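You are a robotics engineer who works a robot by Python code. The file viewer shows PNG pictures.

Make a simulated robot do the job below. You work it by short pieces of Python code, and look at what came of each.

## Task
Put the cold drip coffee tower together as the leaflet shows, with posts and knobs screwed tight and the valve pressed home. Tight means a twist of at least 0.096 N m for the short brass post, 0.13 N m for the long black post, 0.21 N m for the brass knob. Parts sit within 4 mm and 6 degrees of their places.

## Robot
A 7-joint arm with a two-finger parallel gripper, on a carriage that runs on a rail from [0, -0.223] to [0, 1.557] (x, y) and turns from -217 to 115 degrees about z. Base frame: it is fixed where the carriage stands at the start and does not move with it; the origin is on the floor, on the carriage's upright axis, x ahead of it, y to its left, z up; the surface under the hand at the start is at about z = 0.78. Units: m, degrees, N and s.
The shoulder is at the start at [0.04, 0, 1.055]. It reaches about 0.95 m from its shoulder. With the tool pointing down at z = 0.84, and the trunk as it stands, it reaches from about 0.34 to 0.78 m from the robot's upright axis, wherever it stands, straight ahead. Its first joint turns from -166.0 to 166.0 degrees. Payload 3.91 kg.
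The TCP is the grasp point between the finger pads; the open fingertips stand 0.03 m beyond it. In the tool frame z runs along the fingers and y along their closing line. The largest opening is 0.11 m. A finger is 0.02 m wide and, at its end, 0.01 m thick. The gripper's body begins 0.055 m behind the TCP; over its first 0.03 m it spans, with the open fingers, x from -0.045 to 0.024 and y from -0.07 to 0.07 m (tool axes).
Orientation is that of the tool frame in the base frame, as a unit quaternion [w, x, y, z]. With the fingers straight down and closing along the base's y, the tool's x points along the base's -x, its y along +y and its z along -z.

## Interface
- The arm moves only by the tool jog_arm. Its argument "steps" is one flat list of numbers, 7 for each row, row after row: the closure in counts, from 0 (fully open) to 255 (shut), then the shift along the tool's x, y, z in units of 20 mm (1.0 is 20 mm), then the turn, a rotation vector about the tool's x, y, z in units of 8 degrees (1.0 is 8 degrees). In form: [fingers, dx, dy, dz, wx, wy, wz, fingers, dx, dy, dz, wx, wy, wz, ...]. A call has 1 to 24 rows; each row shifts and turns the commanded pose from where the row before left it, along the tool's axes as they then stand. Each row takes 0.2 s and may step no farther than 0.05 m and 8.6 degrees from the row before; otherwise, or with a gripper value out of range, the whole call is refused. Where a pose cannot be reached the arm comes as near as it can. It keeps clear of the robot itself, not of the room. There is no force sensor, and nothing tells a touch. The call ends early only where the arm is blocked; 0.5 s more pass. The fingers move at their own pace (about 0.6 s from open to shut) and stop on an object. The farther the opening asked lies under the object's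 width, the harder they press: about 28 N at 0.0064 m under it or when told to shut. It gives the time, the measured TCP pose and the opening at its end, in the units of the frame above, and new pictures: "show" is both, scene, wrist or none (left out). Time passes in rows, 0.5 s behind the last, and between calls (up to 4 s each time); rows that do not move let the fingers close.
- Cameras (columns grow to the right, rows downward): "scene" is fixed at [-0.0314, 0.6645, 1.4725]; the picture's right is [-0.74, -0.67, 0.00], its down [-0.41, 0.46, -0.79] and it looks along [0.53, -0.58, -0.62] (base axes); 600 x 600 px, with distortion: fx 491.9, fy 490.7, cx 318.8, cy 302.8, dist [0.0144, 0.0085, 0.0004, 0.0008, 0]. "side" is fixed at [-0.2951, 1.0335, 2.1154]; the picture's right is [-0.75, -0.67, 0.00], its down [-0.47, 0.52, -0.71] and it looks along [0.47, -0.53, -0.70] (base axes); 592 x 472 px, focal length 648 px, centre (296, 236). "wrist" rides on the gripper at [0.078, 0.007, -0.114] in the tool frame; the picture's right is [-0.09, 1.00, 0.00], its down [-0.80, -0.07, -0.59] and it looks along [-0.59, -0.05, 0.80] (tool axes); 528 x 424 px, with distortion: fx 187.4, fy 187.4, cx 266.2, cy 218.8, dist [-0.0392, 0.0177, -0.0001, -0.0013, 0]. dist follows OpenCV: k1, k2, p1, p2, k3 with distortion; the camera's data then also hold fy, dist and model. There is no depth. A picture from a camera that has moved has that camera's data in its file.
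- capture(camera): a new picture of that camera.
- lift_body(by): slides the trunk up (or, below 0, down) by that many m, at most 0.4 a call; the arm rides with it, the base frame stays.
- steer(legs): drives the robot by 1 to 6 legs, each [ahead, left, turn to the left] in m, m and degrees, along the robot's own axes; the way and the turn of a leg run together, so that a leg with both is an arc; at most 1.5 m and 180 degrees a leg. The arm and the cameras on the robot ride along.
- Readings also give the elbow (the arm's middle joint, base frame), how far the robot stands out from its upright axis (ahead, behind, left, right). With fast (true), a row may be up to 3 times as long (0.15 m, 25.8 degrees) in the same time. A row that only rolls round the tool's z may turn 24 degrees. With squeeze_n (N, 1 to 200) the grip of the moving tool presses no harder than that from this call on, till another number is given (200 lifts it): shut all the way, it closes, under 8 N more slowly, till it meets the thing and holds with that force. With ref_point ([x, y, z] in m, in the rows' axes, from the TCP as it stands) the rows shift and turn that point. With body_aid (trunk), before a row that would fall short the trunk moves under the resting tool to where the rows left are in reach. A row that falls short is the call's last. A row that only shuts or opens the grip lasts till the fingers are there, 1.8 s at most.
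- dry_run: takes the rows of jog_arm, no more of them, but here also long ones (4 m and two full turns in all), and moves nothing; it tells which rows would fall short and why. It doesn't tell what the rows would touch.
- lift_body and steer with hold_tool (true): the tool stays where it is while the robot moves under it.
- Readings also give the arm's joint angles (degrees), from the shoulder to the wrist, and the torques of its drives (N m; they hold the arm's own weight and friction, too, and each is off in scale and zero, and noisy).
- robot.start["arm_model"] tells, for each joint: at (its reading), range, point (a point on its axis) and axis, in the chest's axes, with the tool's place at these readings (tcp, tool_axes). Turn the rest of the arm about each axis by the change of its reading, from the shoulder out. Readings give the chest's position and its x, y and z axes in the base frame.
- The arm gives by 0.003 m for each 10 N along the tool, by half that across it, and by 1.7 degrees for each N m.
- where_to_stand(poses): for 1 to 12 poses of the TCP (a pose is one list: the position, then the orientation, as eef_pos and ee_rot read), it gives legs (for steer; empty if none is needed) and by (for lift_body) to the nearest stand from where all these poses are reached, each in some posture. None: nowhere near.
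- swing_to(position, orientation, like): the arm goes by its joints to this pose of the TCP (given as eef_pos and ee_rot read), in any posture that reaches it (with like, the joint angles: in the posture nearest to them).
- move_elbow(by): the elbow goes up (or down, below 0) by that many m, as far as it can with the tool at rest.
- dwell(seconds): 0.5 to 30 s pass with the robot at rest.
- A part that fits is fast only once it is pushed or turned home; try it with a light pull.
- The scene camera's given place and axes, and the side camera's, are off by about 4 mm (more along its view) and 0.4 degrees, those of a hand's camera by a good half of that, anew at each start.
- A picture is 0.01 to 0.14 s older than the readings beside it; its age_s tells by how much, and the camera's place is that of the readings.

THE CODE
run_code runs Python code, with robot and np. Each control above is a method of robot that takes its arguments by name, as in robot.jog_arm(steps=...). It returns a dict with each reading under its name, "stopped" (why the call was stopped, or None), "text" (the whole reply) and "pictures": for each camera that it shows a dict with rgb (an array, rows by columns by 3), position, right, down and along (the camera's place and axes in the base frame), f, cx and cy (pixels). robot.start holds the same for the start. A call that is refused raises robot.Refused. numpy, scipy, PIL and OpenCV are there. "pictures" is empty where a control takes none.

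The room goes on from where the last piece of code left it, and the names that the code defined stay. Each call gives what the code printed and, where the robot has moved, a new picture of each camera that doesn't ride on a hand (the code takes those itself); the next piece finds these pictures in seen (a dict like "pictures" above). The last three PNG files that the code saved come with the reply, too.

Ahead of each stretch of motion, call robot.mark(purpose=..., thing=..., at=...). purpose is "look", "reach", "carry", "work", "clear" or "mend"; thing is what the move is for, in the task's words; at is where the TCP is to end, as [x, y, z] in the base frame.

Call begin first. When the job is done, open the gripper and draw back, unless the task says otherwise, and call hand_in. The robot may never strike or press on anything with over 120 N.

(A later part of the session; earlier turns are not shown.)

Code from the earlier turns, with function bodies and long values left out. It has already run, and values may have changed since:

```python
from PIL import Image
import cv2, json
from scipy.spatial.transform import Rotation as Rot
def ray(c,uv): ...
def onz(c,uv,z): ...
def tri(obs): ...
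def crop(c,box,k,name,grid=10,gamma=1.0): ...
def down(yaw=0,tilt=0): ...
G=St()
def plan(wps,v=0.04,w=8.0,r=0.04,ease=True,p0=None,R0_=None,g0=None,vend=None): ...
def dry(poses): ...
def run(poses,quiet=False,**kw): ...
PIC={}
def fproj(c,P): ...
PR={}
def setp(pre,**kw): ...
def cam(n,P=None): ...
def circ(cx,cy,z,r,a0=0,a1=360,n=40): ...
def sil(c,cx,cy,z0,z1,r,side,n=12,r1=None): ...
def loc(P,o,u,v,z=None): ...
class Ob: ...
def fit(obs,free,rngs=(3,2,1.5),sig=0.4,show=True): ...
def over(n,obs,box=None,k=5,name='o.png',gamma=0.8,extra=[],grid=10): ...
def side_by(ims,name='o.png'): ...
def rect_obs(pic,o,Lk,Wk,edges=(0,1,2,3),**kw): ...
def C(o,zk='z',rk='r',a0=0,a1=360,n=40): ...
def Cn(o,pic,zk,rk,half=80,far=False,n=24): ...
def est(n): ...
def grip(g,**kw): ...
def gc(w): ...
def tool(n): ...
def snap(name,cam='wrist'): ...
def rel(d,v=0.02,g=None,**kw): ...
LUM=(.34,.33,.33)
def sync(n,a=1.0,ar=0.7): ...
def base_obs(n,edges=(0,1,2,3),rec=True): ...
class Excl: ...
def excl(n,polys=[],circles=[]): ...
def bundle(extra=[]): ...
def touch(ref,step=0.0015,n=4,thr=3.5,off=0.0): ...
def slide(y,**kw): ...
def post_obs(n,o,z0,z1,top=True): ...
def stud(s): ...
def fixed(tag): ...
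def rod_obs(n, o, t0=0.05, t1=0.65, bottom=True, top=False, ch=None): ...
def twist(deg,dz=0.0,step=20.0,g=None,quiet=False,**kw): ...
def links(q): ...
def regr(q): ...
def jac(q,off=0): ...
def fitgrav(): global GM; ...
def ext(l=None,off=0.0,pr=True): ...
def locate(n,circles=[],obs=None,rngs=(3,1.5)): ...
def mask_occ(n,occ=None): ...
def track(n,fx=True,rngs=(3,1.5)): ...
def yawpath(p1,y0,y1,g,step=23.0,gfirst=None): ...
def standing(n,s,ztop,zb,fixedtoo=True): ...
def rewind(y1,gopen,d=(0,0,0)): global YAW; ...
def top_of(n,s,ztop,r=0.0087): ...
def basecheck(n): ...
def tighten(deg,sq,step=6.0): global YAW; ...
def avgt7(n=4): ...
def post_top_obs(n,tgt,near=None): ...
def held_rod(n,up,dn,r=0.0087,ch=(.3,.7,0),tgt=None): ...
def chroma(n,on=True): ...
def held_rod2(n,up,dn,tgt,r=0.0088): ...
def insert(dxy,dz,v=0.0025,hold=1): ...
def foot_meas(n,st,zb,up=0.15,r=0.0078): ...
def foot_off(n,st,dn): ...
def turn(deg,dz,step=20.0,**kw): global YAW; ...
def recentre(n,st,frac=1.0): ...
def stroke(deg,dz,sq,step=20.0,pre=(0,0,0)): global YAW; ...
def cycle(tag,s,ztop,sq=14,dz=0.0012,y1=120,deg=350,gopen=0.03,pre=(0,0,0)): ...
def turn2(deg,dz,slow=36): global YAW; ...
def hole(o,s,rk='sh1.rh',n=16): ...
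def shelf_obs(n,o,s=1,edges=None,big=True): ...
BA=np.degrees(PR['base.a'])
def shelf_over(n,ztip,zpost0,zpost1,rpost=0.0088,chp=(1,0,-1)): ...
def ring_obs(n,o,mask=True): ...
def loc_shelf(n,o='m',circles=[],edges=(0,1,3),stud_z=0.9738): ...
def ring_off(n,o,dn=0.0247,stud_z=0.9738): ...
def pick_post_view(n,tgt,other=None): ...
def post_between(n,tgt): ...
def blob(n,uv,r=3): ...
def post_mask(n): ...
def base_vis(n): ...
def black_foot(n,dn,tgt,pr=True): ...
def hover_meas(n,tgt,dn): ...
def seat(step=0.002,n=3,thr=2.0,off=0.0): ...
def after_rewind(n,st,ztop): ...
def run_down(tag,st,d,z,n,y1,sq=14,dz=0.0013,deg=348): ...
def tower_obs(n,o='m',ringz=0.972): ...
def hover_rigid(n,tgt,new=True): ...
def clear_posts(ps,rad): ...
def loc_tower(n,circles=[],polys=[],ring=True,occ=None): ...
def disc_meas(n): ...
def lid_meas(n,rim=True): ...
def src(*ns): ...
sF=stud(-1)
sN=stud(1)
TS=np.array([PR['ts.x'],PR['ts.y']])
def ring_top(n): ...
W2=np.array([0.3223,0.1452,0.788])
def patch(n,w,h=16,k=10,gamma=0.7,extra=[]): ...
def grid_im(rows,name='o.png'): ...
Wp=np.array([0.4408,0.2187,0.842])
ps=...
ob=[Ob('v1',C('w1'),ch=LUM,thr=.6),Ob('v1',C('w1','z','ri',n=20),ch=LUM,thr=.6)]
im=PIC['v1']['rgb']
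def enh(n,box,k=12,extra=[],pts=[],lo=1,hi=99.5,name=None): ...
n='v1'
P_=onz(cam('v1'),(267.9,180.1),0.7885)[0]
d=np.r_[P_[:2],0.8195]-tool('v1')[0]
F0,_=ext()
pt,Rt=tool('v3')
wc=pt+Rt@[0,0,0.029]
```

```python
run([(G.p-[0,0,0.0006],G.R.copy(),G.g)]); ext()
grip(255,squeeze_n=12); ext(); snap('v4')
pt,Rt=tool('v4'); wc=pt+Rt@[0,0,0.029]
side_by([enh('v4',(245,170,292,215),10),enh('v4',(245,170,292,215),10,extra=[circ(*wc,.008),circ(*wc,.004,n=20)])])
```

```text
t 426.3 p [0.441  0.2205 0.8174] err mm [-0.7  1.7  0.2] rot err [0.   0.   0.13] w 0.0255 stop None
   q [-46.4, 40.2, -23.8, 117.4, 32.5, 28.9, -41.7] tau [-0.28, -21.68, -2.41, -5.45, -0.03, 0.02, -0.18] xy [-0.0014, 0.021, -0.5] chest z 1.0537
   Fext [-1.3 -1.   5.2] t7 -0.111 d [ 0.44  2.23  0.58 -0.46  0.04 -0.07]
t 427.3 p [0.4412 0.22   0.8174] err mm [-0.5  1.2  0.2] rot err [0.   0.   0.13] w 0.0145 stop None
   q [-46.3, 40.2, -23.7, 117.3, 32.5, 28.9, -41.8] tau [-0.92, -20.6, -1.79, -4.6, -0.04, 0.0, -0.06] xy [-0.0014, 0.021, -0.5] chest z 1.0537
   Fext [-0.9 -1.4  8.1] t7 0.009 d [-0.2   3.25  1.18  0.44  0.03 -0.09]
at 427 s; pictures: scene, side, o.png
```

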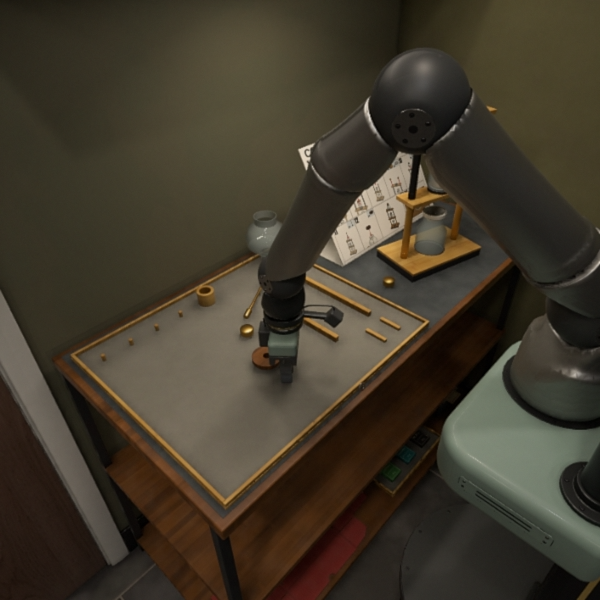

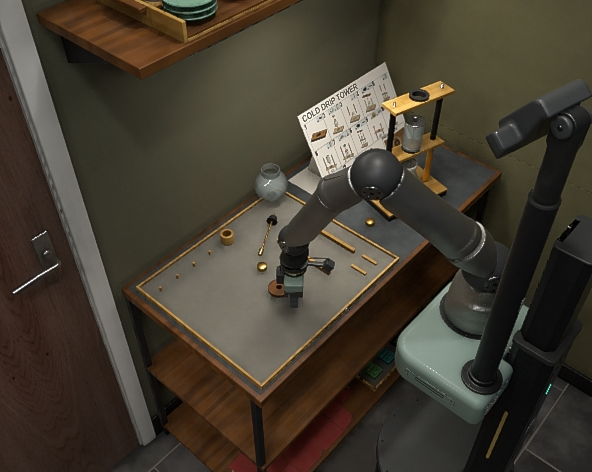

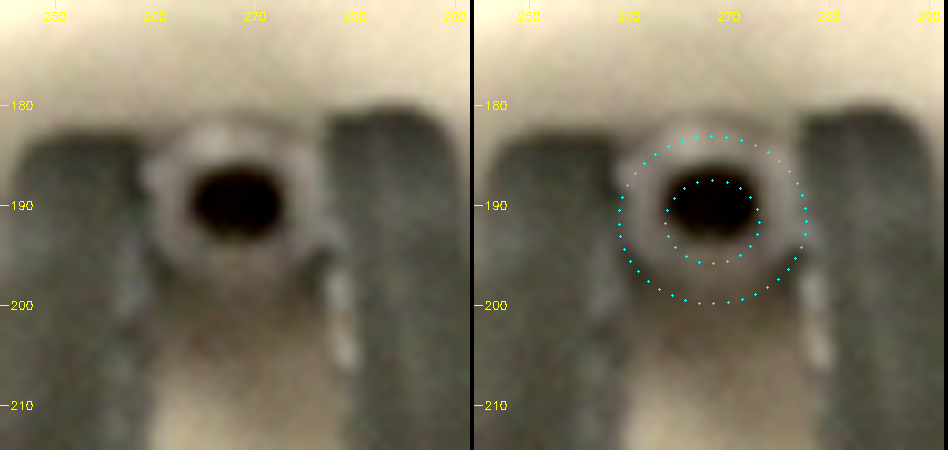

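```python
def inhand(n,uv,zt):
    c=cam(n); pt,Rt=tool(n); d=Rt.T@ray(c,uv)[0]; o=Rt.T@(c['position']-pt); return o+d*(zt-o[2])/d[2]
WIN=inhand('v4',(268.3,189.7),0.029); print(WIN)
Rw=down(BA); tgt=np.r_[sF[:2],1.1855]-np.r_[(Rw@WIN)[:2],0]
robot.mark(purpose='carry',thing='washer',at=[tgt[0],tgt[1],1.172])
ps=plan([(G.p+[0,-0.004,0.06],None,255),([0.425,-0.13,1.20],down(0),None),(np.r_[tgt[:2],1.212],Rw,None),(tgt,Rw,None)],v=0.048,r=0.05)
print(len(ps)); dry(ps); run(ps); ext(); snap('v5')
im=PIC['v5']['rgb']; Image.fromarray(cv2.resize(im,None,fx=2,fy=2,interpolation=cv2.INTER_CUBIC)).save('p.png')
pt,Rt=tool('v5'); wc=pt+Rt@WIN
side_by([enh('v5',(245,160,292,215),10),enh('v5',(245,160,292,215),10,extra=[circ(*wc,.008),circ(*wc,.004,n=20),circ(*sF[:2],1.152,.003,n=12)])])
```

```text
[0.0019 0.0001 0.029 ]
21
DRY 21 every row is in reach
t 431.9 p [ 0.4557 -0.4172  1.1841] err mm [-1.9 -0.5 -1.4] rot err [ 0.14  0.21 -0.14] w 0.0144 stop None
   q [20.6, 42.9, -56.4, 55.3, 34.7, 96.4, -48.9] tau [-1.33, -28.12, -5.17, -7.52, -0.24, 0.05, -0.02] xy [-0.0014, 0.021, -0.5] chest z 1.0537
   Fext [-0.3 -0.5 -0.5] t7 0.048 d [-0.61 -0.86  0.8  -0.03 -0.13 -0.04]
at 432 s; pictures: scene, side, p.png, o.png
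```

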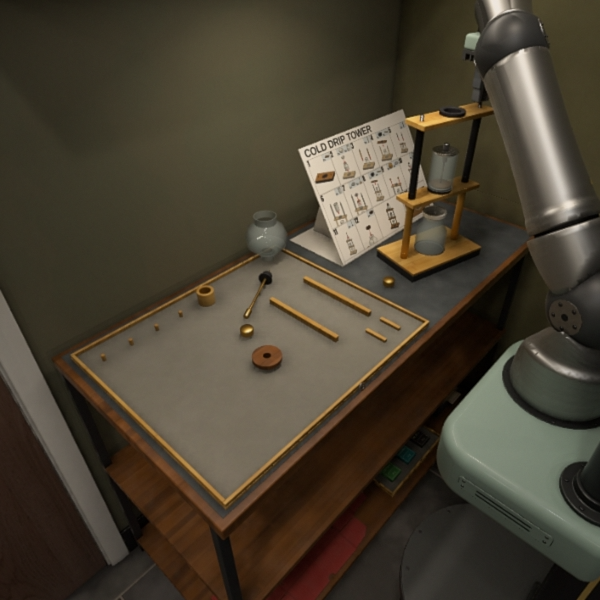

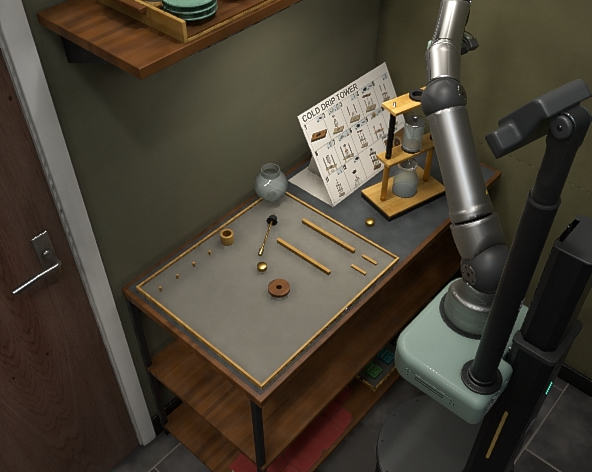

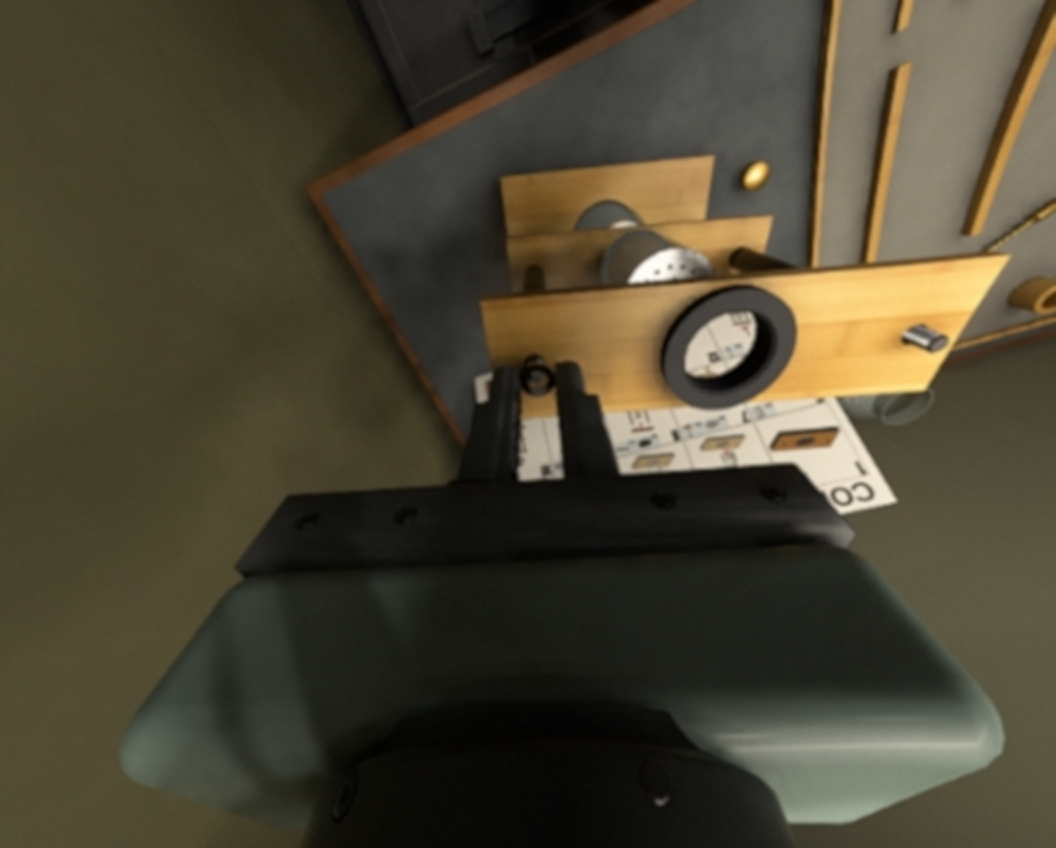

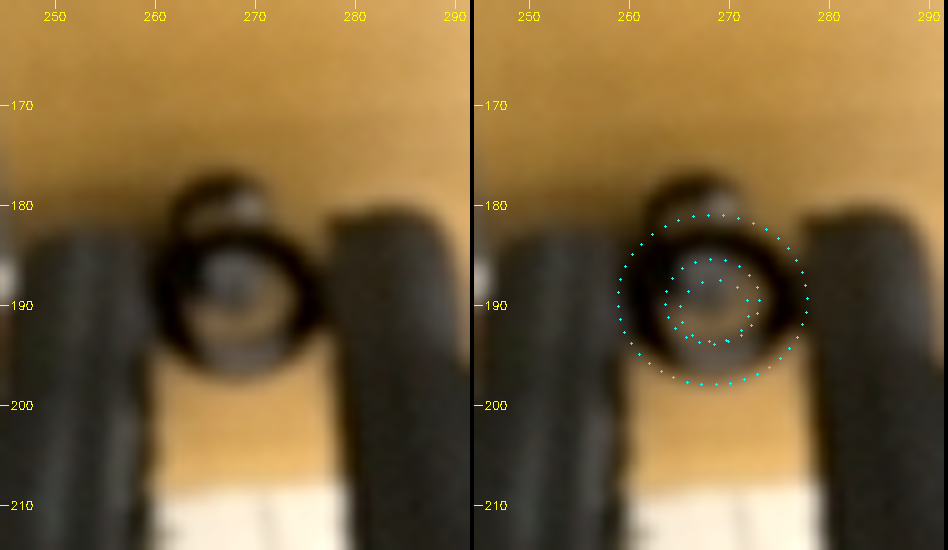

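```python
setp('R2',r=0.028,ri=0.019)
def top_obs(n,studs=(1,),ring=True):
    ob=rect_obs(n,'ts','sh1.L','sh1.W',ch=LUM,thr=2.)
    if ring: ob+=[Ob(n,Cn('R2',n,'z','r',far=True,half=85),ch=LUM,thr=2),Ob(n,Cn('R2',n,'z','ri',half=70,n=14),ch=LUM,thr=2)]
    for s in studs: ob+=[Ob(n,lambda P,c,s=s:sil(c,*stud(s)[:2],1.141,1.150,.003,sd,5),ch=LUM,thr=2) for sd in ()]
    return ob
def loc_top(n,circles=[(268,188,14)],free=[],ring=True,polys=[]):
    excl(n,circles=circles,polys=polys); ob=top_obs(n,ring=ring); fit(ob,[n+'#']+free,rngs=(4,2,1.5),show=bool(free)); pt,Rt=tool(n)
    r=np.concatenate([x.res(PR,cam(n)) for x in ob]); print(n,'tool',pt,'tilt',np.degrees(Rt[:2,2]).round(2),'est',est(n)[0],'n',len(r),'med %.2f'%np.median(np.abs(r))); return ob
ob=loc_top('v5',free=['R2.x','R2.y','R2.z'])
pt,Rt=tool('v5'); wc=pt+Rt@WIN; print('to stud',(sF[:2]-wc[:2])*1e3,'gap',(wc[2]-0.001-1.152)*1e3)
ex=[circ(*sF[:2],1.152,.003,n=12),circ(*sN[:2],1.152,.003,n=12),circ(*loc(PR,'ts',0,-.085),.00475,n=16),circ(*loc(PR,'ts',0,.085),.00475,n=16)]
over('v5',ob,box=(230,115,515,220),k=4,extra=ex,name='p.png')
side_by([enh('v5',(252,168,286,205),14),enh('v5',(252,168,286,205),14,extra=ex+[circ(*wc,.004,n=20)])])
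```

```text
R2.x=477.1(0.3) R2.y=-334.5(0.3) R2.z=1147.5(0.5)
  v5 94 med|r| 0.09;
v5 tool [ 0.4571 -0.416   1.1847] tilt [-0.18  0.2 ] est [ 0.4561 -0.4167  1.1837] n 94 med 0.09
to stud [ 0.5993 -0.8329] gap 2.725556976177934
at 432 s; pictures: p.png, o.png
```

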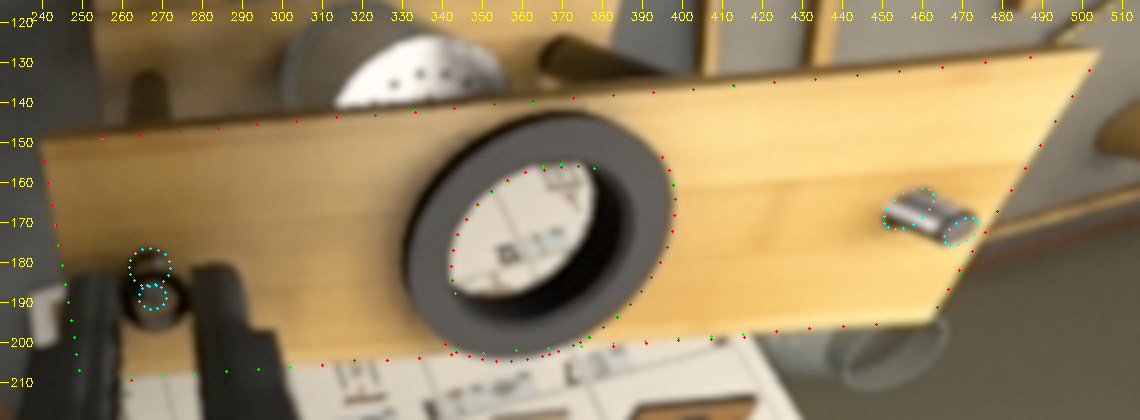

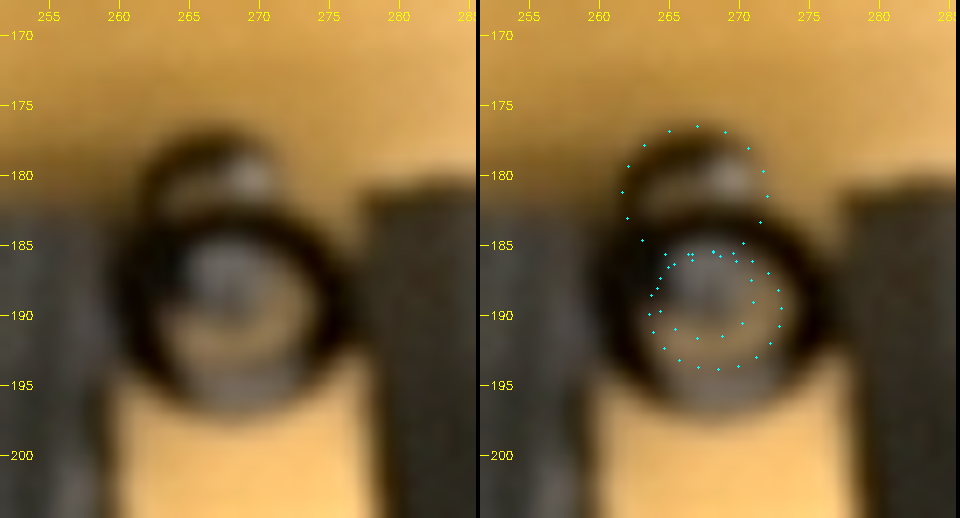

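```python
insert((0.0001,-0.0006),0.0063,v=0.0009,hold=0); ext(); snap('v6'); ob=loc_top('v6')
pt,Rt=tool('v6'); wc=pt+Rt@WIN; print('to stud',(sF[:2]-wc[:2])*1e3,'gap',(wc[2]-0.001-1.152)*1e3)
side_by([enh('v6',(252,168,286,205),14),enh('v6',(252,168,286,205),14,extra=ex+[circ(*wc,.004,n=20)])])
```

```text
t 433.9 p [ 0.455  -0.4171  1.1781] err mm [-2.7  0.2 -1.1] rot err [ 0.13  0.1  -0.14] w 0.0144 stop None
   q [20.5, 42.8, -56.2, 56.2, 34.6, 95.6, -49.2] tau [-0.71, -27.18, -5.99, -7.9, -0.23, 0.17, -0.05] xy [-0.0014, 0.021, -0.5] chest z 1.0537
   Fext [ 0.2 -0.2 -0.5] t7 0.018 d [ 0.01 -0.04  0.02 -0.38 -0.12  0.08]
v6 tool [ 0.4562 -0.4166  1.1798] tilt [-0.22  0.1 ] est [ 0.4564 -0.4167  1.1784] n 92 med 0.11
to stud [ 1.4856 -0.1099] gap -2.169537394846266
at 434 s; pictures: scene, side, o.png
```

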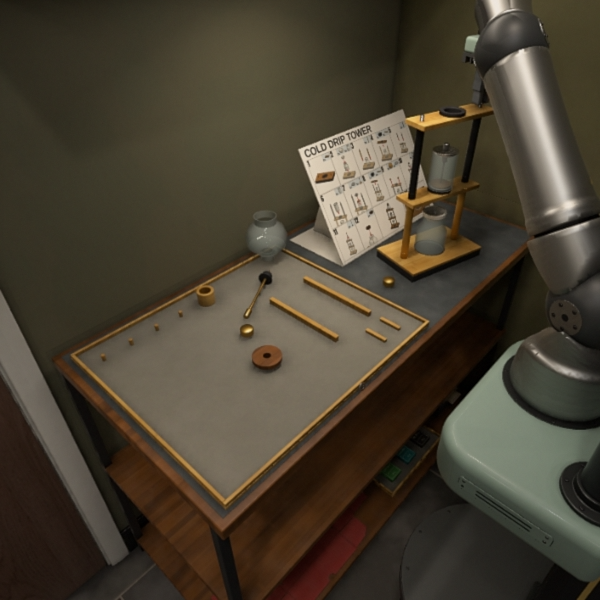

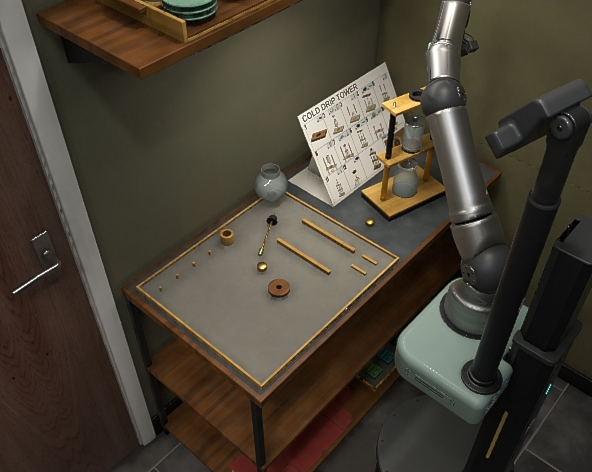

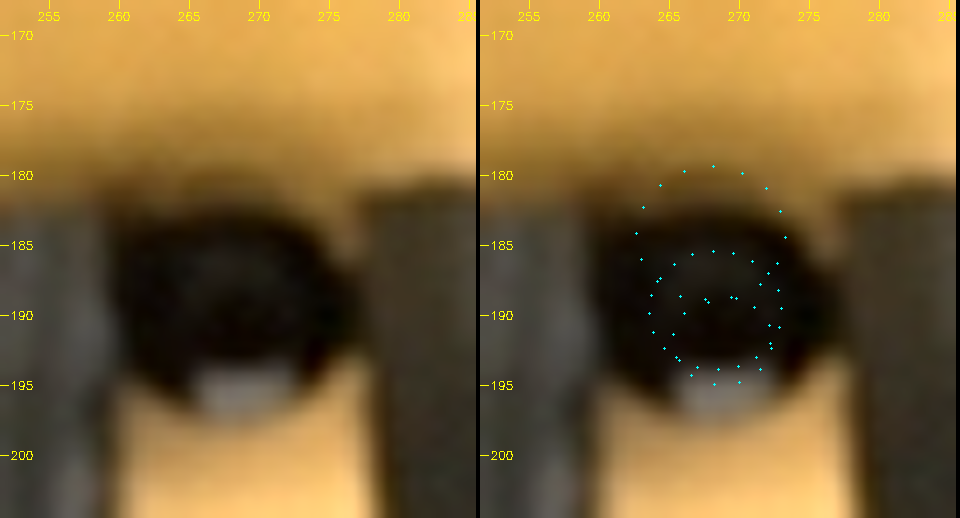

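```python
insert((0.0005,0),0.004,v=0.001,hold=0); F,_=ext()
if F[2]<2:
    insert((0,0),0.0048,v=0.0016,hold=0); F,_=ext()
snap('v7'); ob=loc_top('v7')
pt,Rt=tool('v7'); wc=pt+Rt@WIN; print('to stud',(sF[:2]-wc[:2])*1e3,'above shelf',(wc[2]-0.001-PR['ts.z'])*1e3)
side_by([enh('v7',(252,168,286,210),14),enh('v7',(252,168,286,210),14,extra=ex+[circ(*wc,.004,n=20)])])
```

```text
t 435.2 p [ 0.4562 -0.4172  1.1757] err mm [-2.   0.1  0.5] rot err [ 0.14  0.21 -0.14] w 0.0144 stop None
   q [20.2, 42.8, -56.2, 57.0, 34.5, 94.9, -49.3] tau [-1.37, -27.69, -5.55, -7.77, -0.15, 0.11, -0.05] xy [-0.0014, 0.021, -0.5] chest z 1.0537
   Fext [-0.3 -0.6 -0.5] t7 0.018 d [-0.65 -0.54  0.51 -0.21 -0.04  0.02]
t 436.4 p [ 0.4572 -0.4167  1.1699] err mm [-1.   0.6 -0.5] rot err [ 0.02  0.11 -0.14] w 0.0144 stop None
   q [20.0, 43.0, -56.1, 57.4, 34.4, 94.3, -49.3] tau [-1.43, -27.2, -5.44, -6.92, 0.17, 0.15, -0.14] xy [-0.0014, 0.021, -0.5] chest z 1.0552
   Fext [-0.6 -1.   1. ] t7 -0.071 d [-0.71 -0.03  0.67  0.69  0.28  0.06]
v7 tool [ 0.4569 -0.417   1.1716] tilt [-0.15 -0.02] est [ 0.4575 -0.4171  1.1703] n 91 med 0.09
to stud [0.7918 0.3526] above shelf 2.225285829767998
at 436 s; pictures: scene, side, o.png
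```

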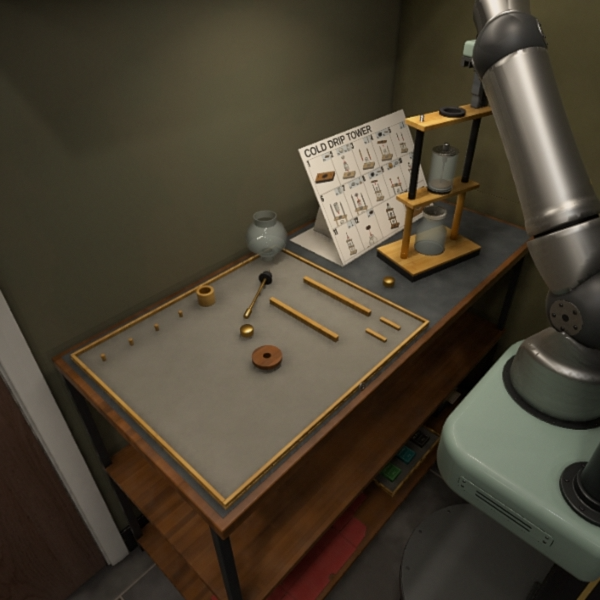

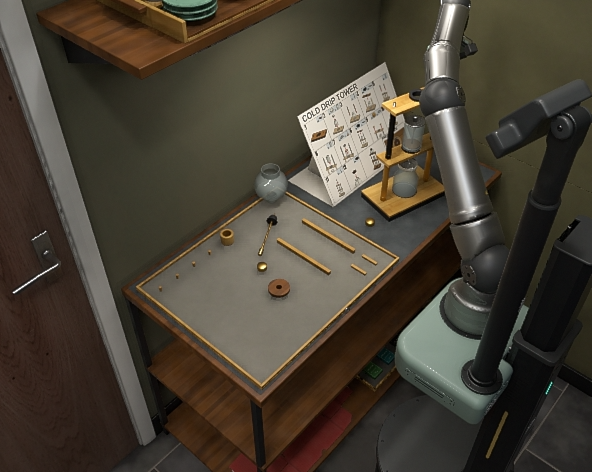

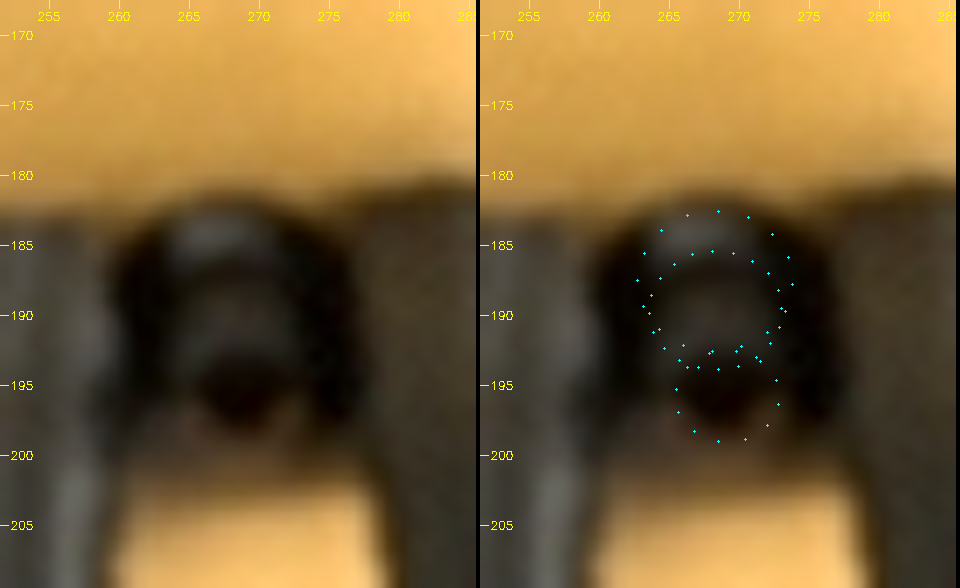

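```python
insert((0.0002,0),0.0014,v=0.0007,hold=0); ext()
robot.mark(purpose='clear',thing='washer',at=[sF[0],sF[1],1.21])
grip(gc(0.028)); snap('v8')
print(tri([(cam('s1'),(37,35)),(cam('f2'),(35.5,198)),(cam('f1'),(73.7,179.5))]))
print(tri([(cam('r2'),(170.6,174)),(cam('r1'),(185.8,163.7)),(cam('Su7'),(361.5,386.2))]))
def wring(o,r,P=None,n=24,off=0):
    P=P or PR; c=np.array([P[o+'.x'],P[o+'.y'],P[o+'.z']]); t=P[o+'.t']; a=P[o+'.a']
    e1=np.array([-np.sin(a),np.cos(a),0]); e2=np.array([np.cos(a)*np.cos(t),np.sin(a)*np.cos(t),np.sin(t)]); nn=np.cross(e2,e1)
    th=np.linspace(0,2*np.pi,n,endpoint=False); return c+off*nn+r*(np.outer(np.cos(th),e1)+np.outer(np.sin(th),e2))
setp('w2',x=0.3223,y=0.1452,z=0.7875,t=np.radians(60),a=0)
def pe(n,w,h,k,extra=[]):
    u=fproj(cam(n),w)[0].round().astype(int); im=enh(n,(u[0]-h,u[1]-h,u[0]+h,u[1]+h),k,extra=extra); cv2.putText(im,n,(im.shape[1]-50,im.shape[0]-8),0,.6,(0,255,0),1); return im
e=[wring('w2',.0075)]
grid_im([[pe(n,W2,12,15,e) for n in('s1','r2','f2')],[pe(n,W2,12,15,e) for n in('r1','Su7','Du7')],[enh('v8',(250,175,286,205),12)]])
```

```text
t 437.2 p [ 0.4569 -0.4167  1.1698] err mm [-1.5  0.6  0.8] rot err [ 0.    0.   -0.14] w 0.0144 stop None
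   q [20.0, 42.9, -56.1, 57.6, 34.5, 94.2, -49.3] tau [-1.71, -24.24, -4.3, -5.9, -0.13, 0.18, -0.14] xy [-0.0014, 0.021, -0.5] chest z 1.0552
   Fext [-0.3 -1.1  5.7] t7 -0.071 d [-0.99  2.66  1.79  1.76 -0.02  0.09]
t 438.0 p [ 0.457  -0.4163  1.1714] err mm [-1.4  1.   2.4] rot err [ 0.    0.   -0.14] w 0.0287 stop None
   q [19.8, 42.8, -56.1, 57.7, 34.4, 94.1, -49.3] tau [-1.66, -23.85, -4.23, -6.19, 0.0, 0.18, -0.09] xy [-0.0014, 0.021, -0.5] chest z 1.0551
(array([0.3228, 0.1466, 0.792 ]), [array([ 0.8, -0.1]), array([0.3, 0.2]), array([-0.8, -0.2])])
(array([0.321 , 0.1466, 0.7882]), [array([ 0.5, -0.1]), array([-0.1, -0.2]), array([ 0.1, -0.1])])
at 438 s; pictures: scene, side, o.png
```

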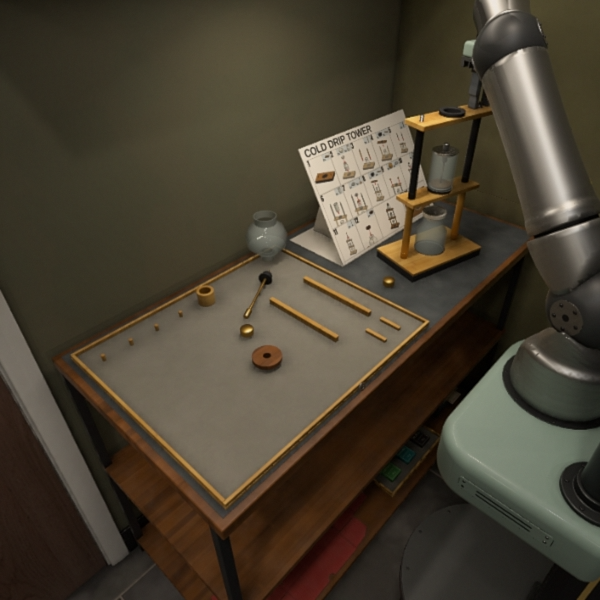

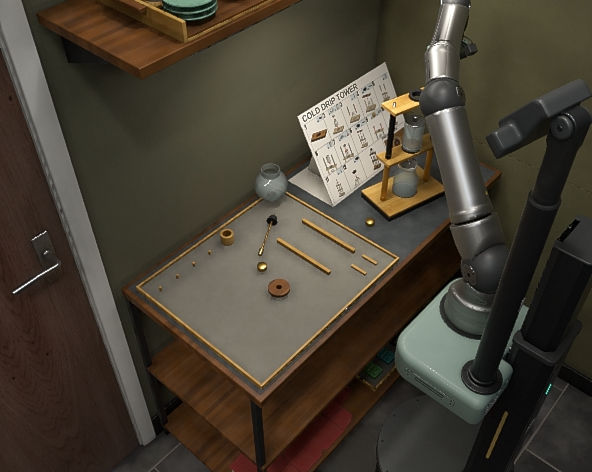

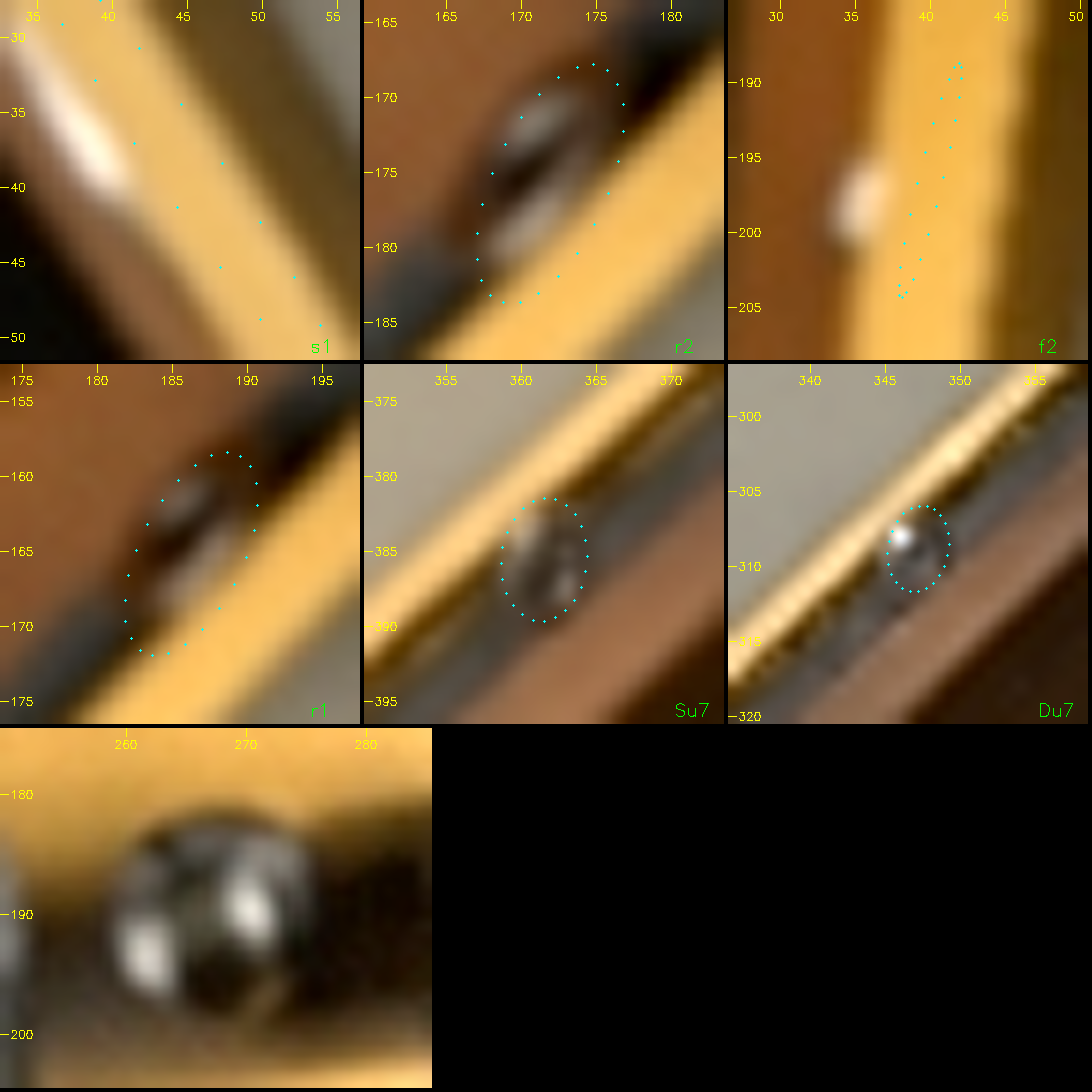

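```python
print(G.last['text'][-900:])
Hv=np.array([0.3125,0.1466,0.845])
ps=plan([(np.r_[G.p[:2],1.21],None,None),([0.40,-0.33,1.215],None,None),([0.37,-0.05,1.12],down(-5),None),(Hv+[0,0,0.06],down(0),gc(0.028)),(Hv,down(0),gc(0.028))],v=0.048,r=0.06)
print(len(ps)); [print(p_.round(3),end=' ') for p_,_,_ in ps]; dry(ps+[(Hv-[0,0,0.033],down(0),gc(.028))])
def R2q(R): q=Rot.from_matrix(R).as_quat(); return [q[3],q[0],q[1],q[2]]
Rp=down(105,-75); Pp=np.r_[sN[:2],1.16]-Rp@np.array([-0.0065,0,0.025])
print(Pp,Rp[:,2],Rp[:,0])
print(robot.where_to_stand(poses=[[0.3145,0.1466,0.812]+R2q(down(0)),Pp.tolist()+R2q(Rp)]))
```

```text
t: 438.0
eef_pos: [0.457, -0.4163, 1.1714]
ee_rot: [0.0, 0.135, 0.991, 0.0]
width: 0.0287
joint angles: [19.8, 42.8, -56.1, 57.7, 34.4, 94.1, -49.3]
joint torques: [-1.66, -23.85, -4.23, -6.19, 0.0, 0.18, -0.09]
elbow: [0.2882, -0.1024, 1.3204]
joints allow a turn about the tool's z of: [230.0, -130.0]
trunk travel left (down, up): [-0.499, 0.091]
robot x, y, heading: [-0.0014, 0.021, -0.5]
stands out: [0.511, 0.209, 1.747, 0.496]
chest position: [-0.0007, 0.021, 1.0551]
chest axes: [[1.0, -0.0046, 0.0002], [0.0046, 1.0, -0.0001], [-0.0002, 0.0001, 1.0]]
20
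[ 0.458 -0.417  1.182] [ 0.454 -0.411  1.208] [ 0.43  -0.375  1.212] [ 0.407 -0.333  1.211] [ 0.396 -0.289  1.201] [ 0.391 -0.244  1.186] [ 0.386 -0.199  1.171] [ 0.381 -0.155  1.155] [ 0.376 -0.11   1.14 ] [ 0.371 -0.067  1.122] [ 0.363 -0.029  1.095] [0.354 0.004 1.061] [0.345 0.035 1.027] [0.336 0.067 0.992] [0.327 0.098 0.958] [0.318 0.128 0.926] [0.313 0.145 0.895] [0.312 0.147 0.869] [0.312 0.147 0.853] [0.312 0.147 0.845] DRY 21 every row is in reach
[ 0.495  -0.2304  1.1727] [ 0.25   -0.933  -0.2588] [ 0.067  -0.25    0.9659]
{'stopped': None, 'text': 'legs: []\nby: 0.0', 'legs': [], 'by': 0.0, 'pictures': {}}
at 438 s; pictures: scene, side
```

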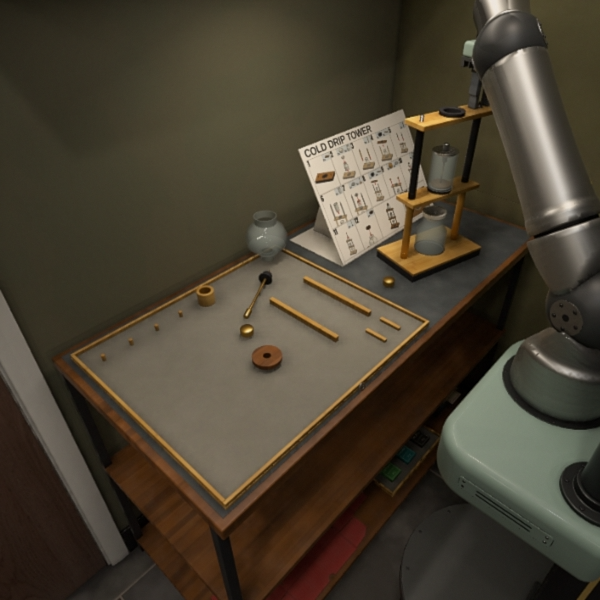

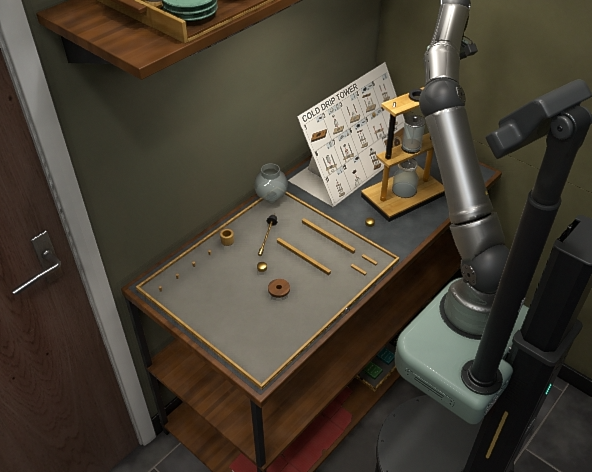

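```python
robot.mark(purpose='reach',thing='washer',at=[0.3145,0.1466,0.812])
run(ps); snap('x1'); fixed('x1')
im=PIC['x1']['rgb']; Image.fromarray(cv2.resize(im,None,fx=2,fy=2,interpolation=cv2.INTER_CUBIC)).save('p.png')
setp('w2',x=0.321,y=0.1466,z=0.7882,t=np.radians(75),a=0)
side_by([enh('x1',(245,160,292,210),11),enh('x1',(245,160,292,210),11,extra=[wring('w2',.008),wring('w2',.004,n=12)])]); print(tool('x1')[0])
```

```text
t 442.5 p [0.3118 0.1464 0.8446] err mm [-0.7 -0.2 -0.4] rot err [0.11 0.11 0.11] w 0.0284 stop None
   q [-44.1, 23.9, -20.5, 144.1, 31.9, 15.8, -6.0] tau [-0.19, -15.56, -0.81, -3.97, 0.03, 0.05, -0.1] xy [-0.0014, 0.021, -0.5] chest z 1.0552
[0.3106 0.1459 0.8438]
at 442 s; pictures: scene, side, p.png, o.png
```

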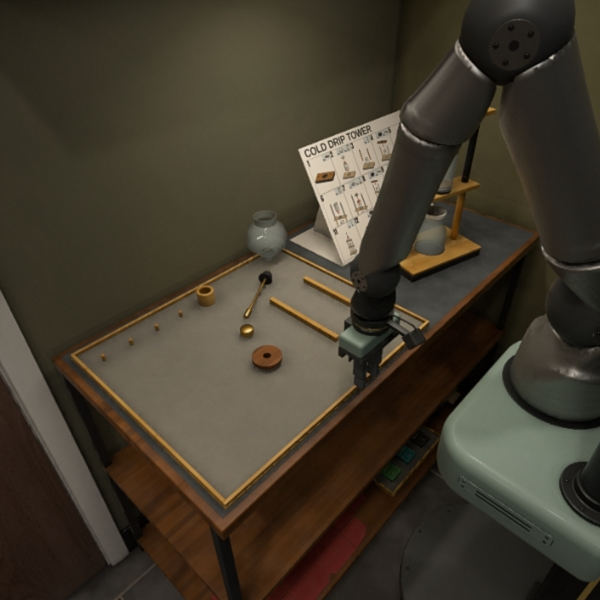

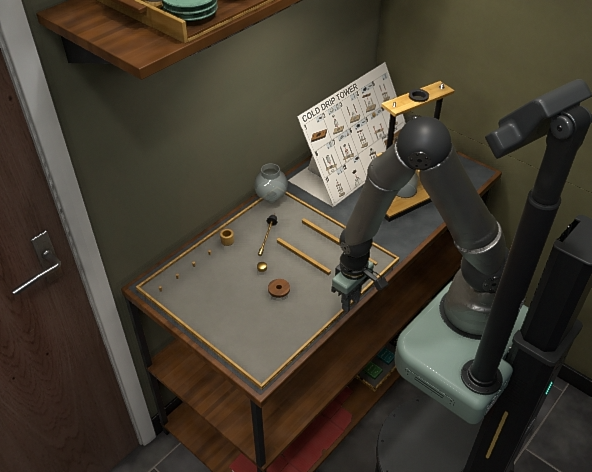

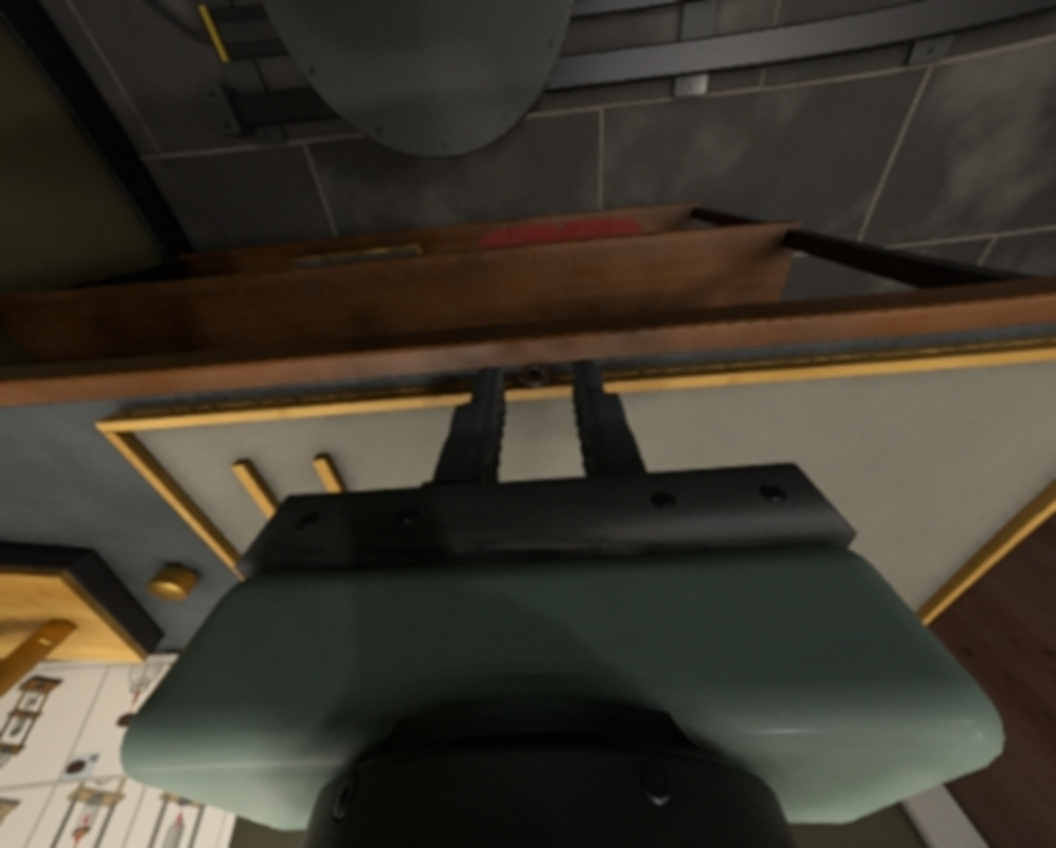

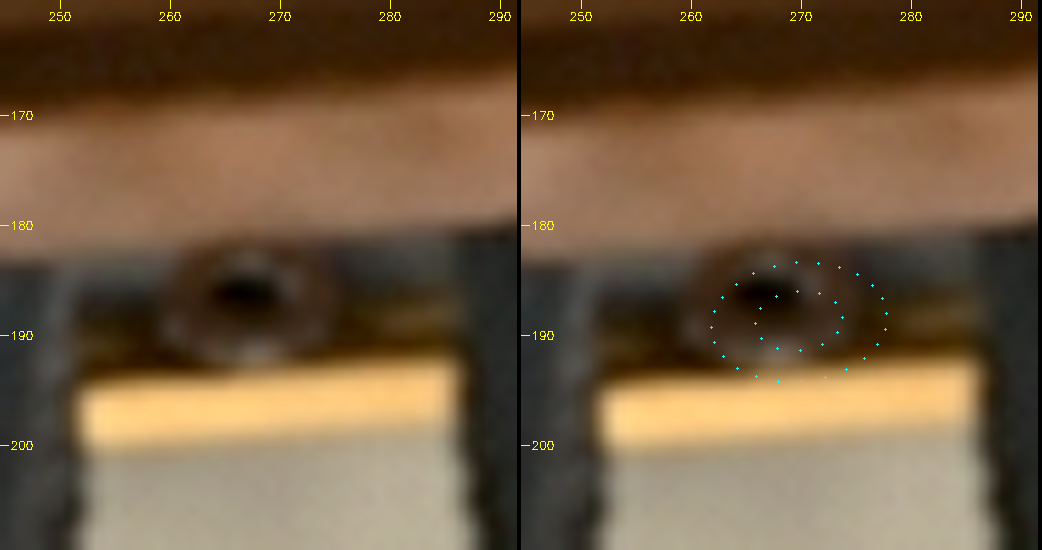

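```python
def yline(o,y0=0.09,y1=0.20,n=24):
    ys=np.linspace(y0,y1,n); ys=ys[np.abs(ys-0.146)>0.012]
    return lambda P,c:np.c_[P[o+'.x']+P['L.s']*(ys-0.1466),ys,np.full(len(ys),P[o+'.z'])]
def ypts(o): return yline(o)(PR,None)
PR['L.s']=0.
# seed from two views: x1 and r2
def line2(a,b):
    A=[];B=[]
    for n,uv in (a,b):
        c=cam(n); d=ray(c,uv)[0]; nn=np.array([d[2],-d[0]]); A.append(nn); B.append(nn@c['position'][[0,2]])
    return np.linalg.solve(np.array(A),np.array(B))
ims=[pe(n,W2,26,10) for n in('x1','r2')]; ims2=[pe(n,W2,26,10) for n in('s1','Su7')]
grid_im([ims,ims2])
```

```text
at 442 s; pictures: o.png
```

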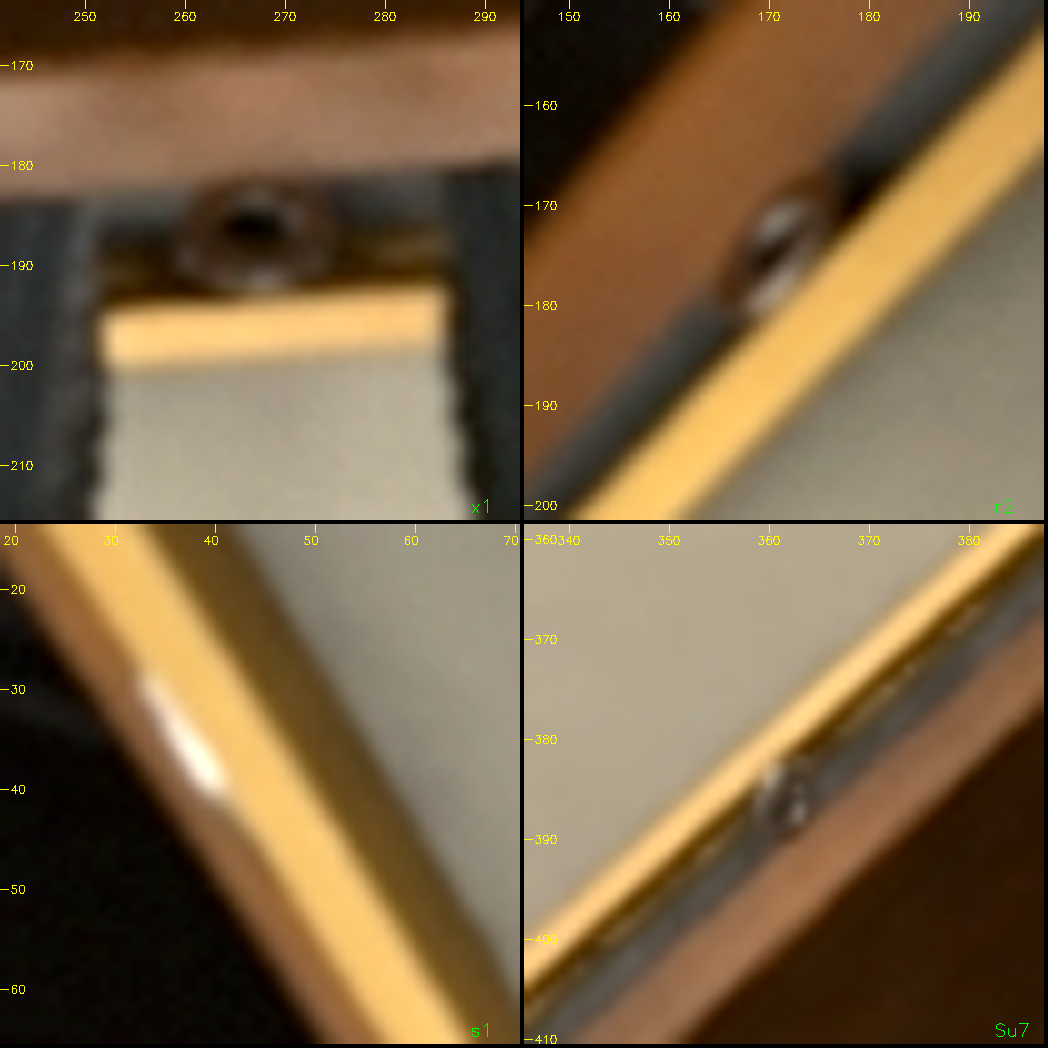

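```python
for o,a,b in(('L1',('x1',(270,193.3)),('r2',(170,180.3))),('L2',('x1',(270,198.9)),('r2',(180,181))),('L3',('x1',(280,180.5)),('r2',(185,156))),('L4',('x1',(270,168.3)),('r2',(160,155)))):
    x_,z_=line2(a,b); setp(o,x=x_,z=z_); print(o,x_,z_)
vis={'x1':'1234','r2':'1234','r1':'1234','s1':'124','f2':'124','f1':'124','v1':'1234','Su7':'1234'}
ob=[]
for n,v in vis.items():
    if n=='x1': excl(n,polys=[[(215,240),(235,180),(255,180),(255,240)],[(284,176),(302,176),(325,240),(284,240)]])
    for k in v: ob.append(Ob(n,yline('L'+k,0.07,0.22,30),ch=(.6,.4,-.3),thr=2))
keep=dict(PR)
fit(ob,['L1.','L2.','L3.','L4.','L.s','x1#','r1#','r2#','s1#','f1#','f2#','v1#'],rngs=(2,1.5,1.2))
print(tool('x1')[0])
grid_im([[over(n,ob,box=tuple(np.clip(np.r_[fproj(cam(n),W2)[0]-40,fproj(cam(n),W2)[0]+40],0,999).astype(int)),k=5,name=None) for n in ns] for ns in(('x1','r2','r1'),('s1','f2','Su7'))])
```

```text
L1 0.3238198340918087 0.7928431817800091
L2 0.3297964798957628 0.793477691244988
L3 0.31893652466132527 0.7755508849561249
L4 0.3041661086548549 0.7773298619165722
L.s=0.0(0.8) L1.x=325.1(0.2) L1.z=794.8(0.4) L2.x=330.4(0.2) L2.z=794.6(0.4) L3.x=318.8(0.2) L3.z=777.3(0.5) L4.x=306.0(0.2) L4.z=777.9(0.4)
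  Su7 100 med|r| 0.07;  f1 75 med|r| 0.07;  f2 75 med|r| 0.07;  r1 100 med|r| 0.10;  r2 100 med|r| 0.11;  s1 37 med|r| 0.04;  v1 25 med|r| 0.13;  x1 61 med|r| 0.22;
[0.3113 0.1459 0.8451]
at 442 s; pictures: o.png
```

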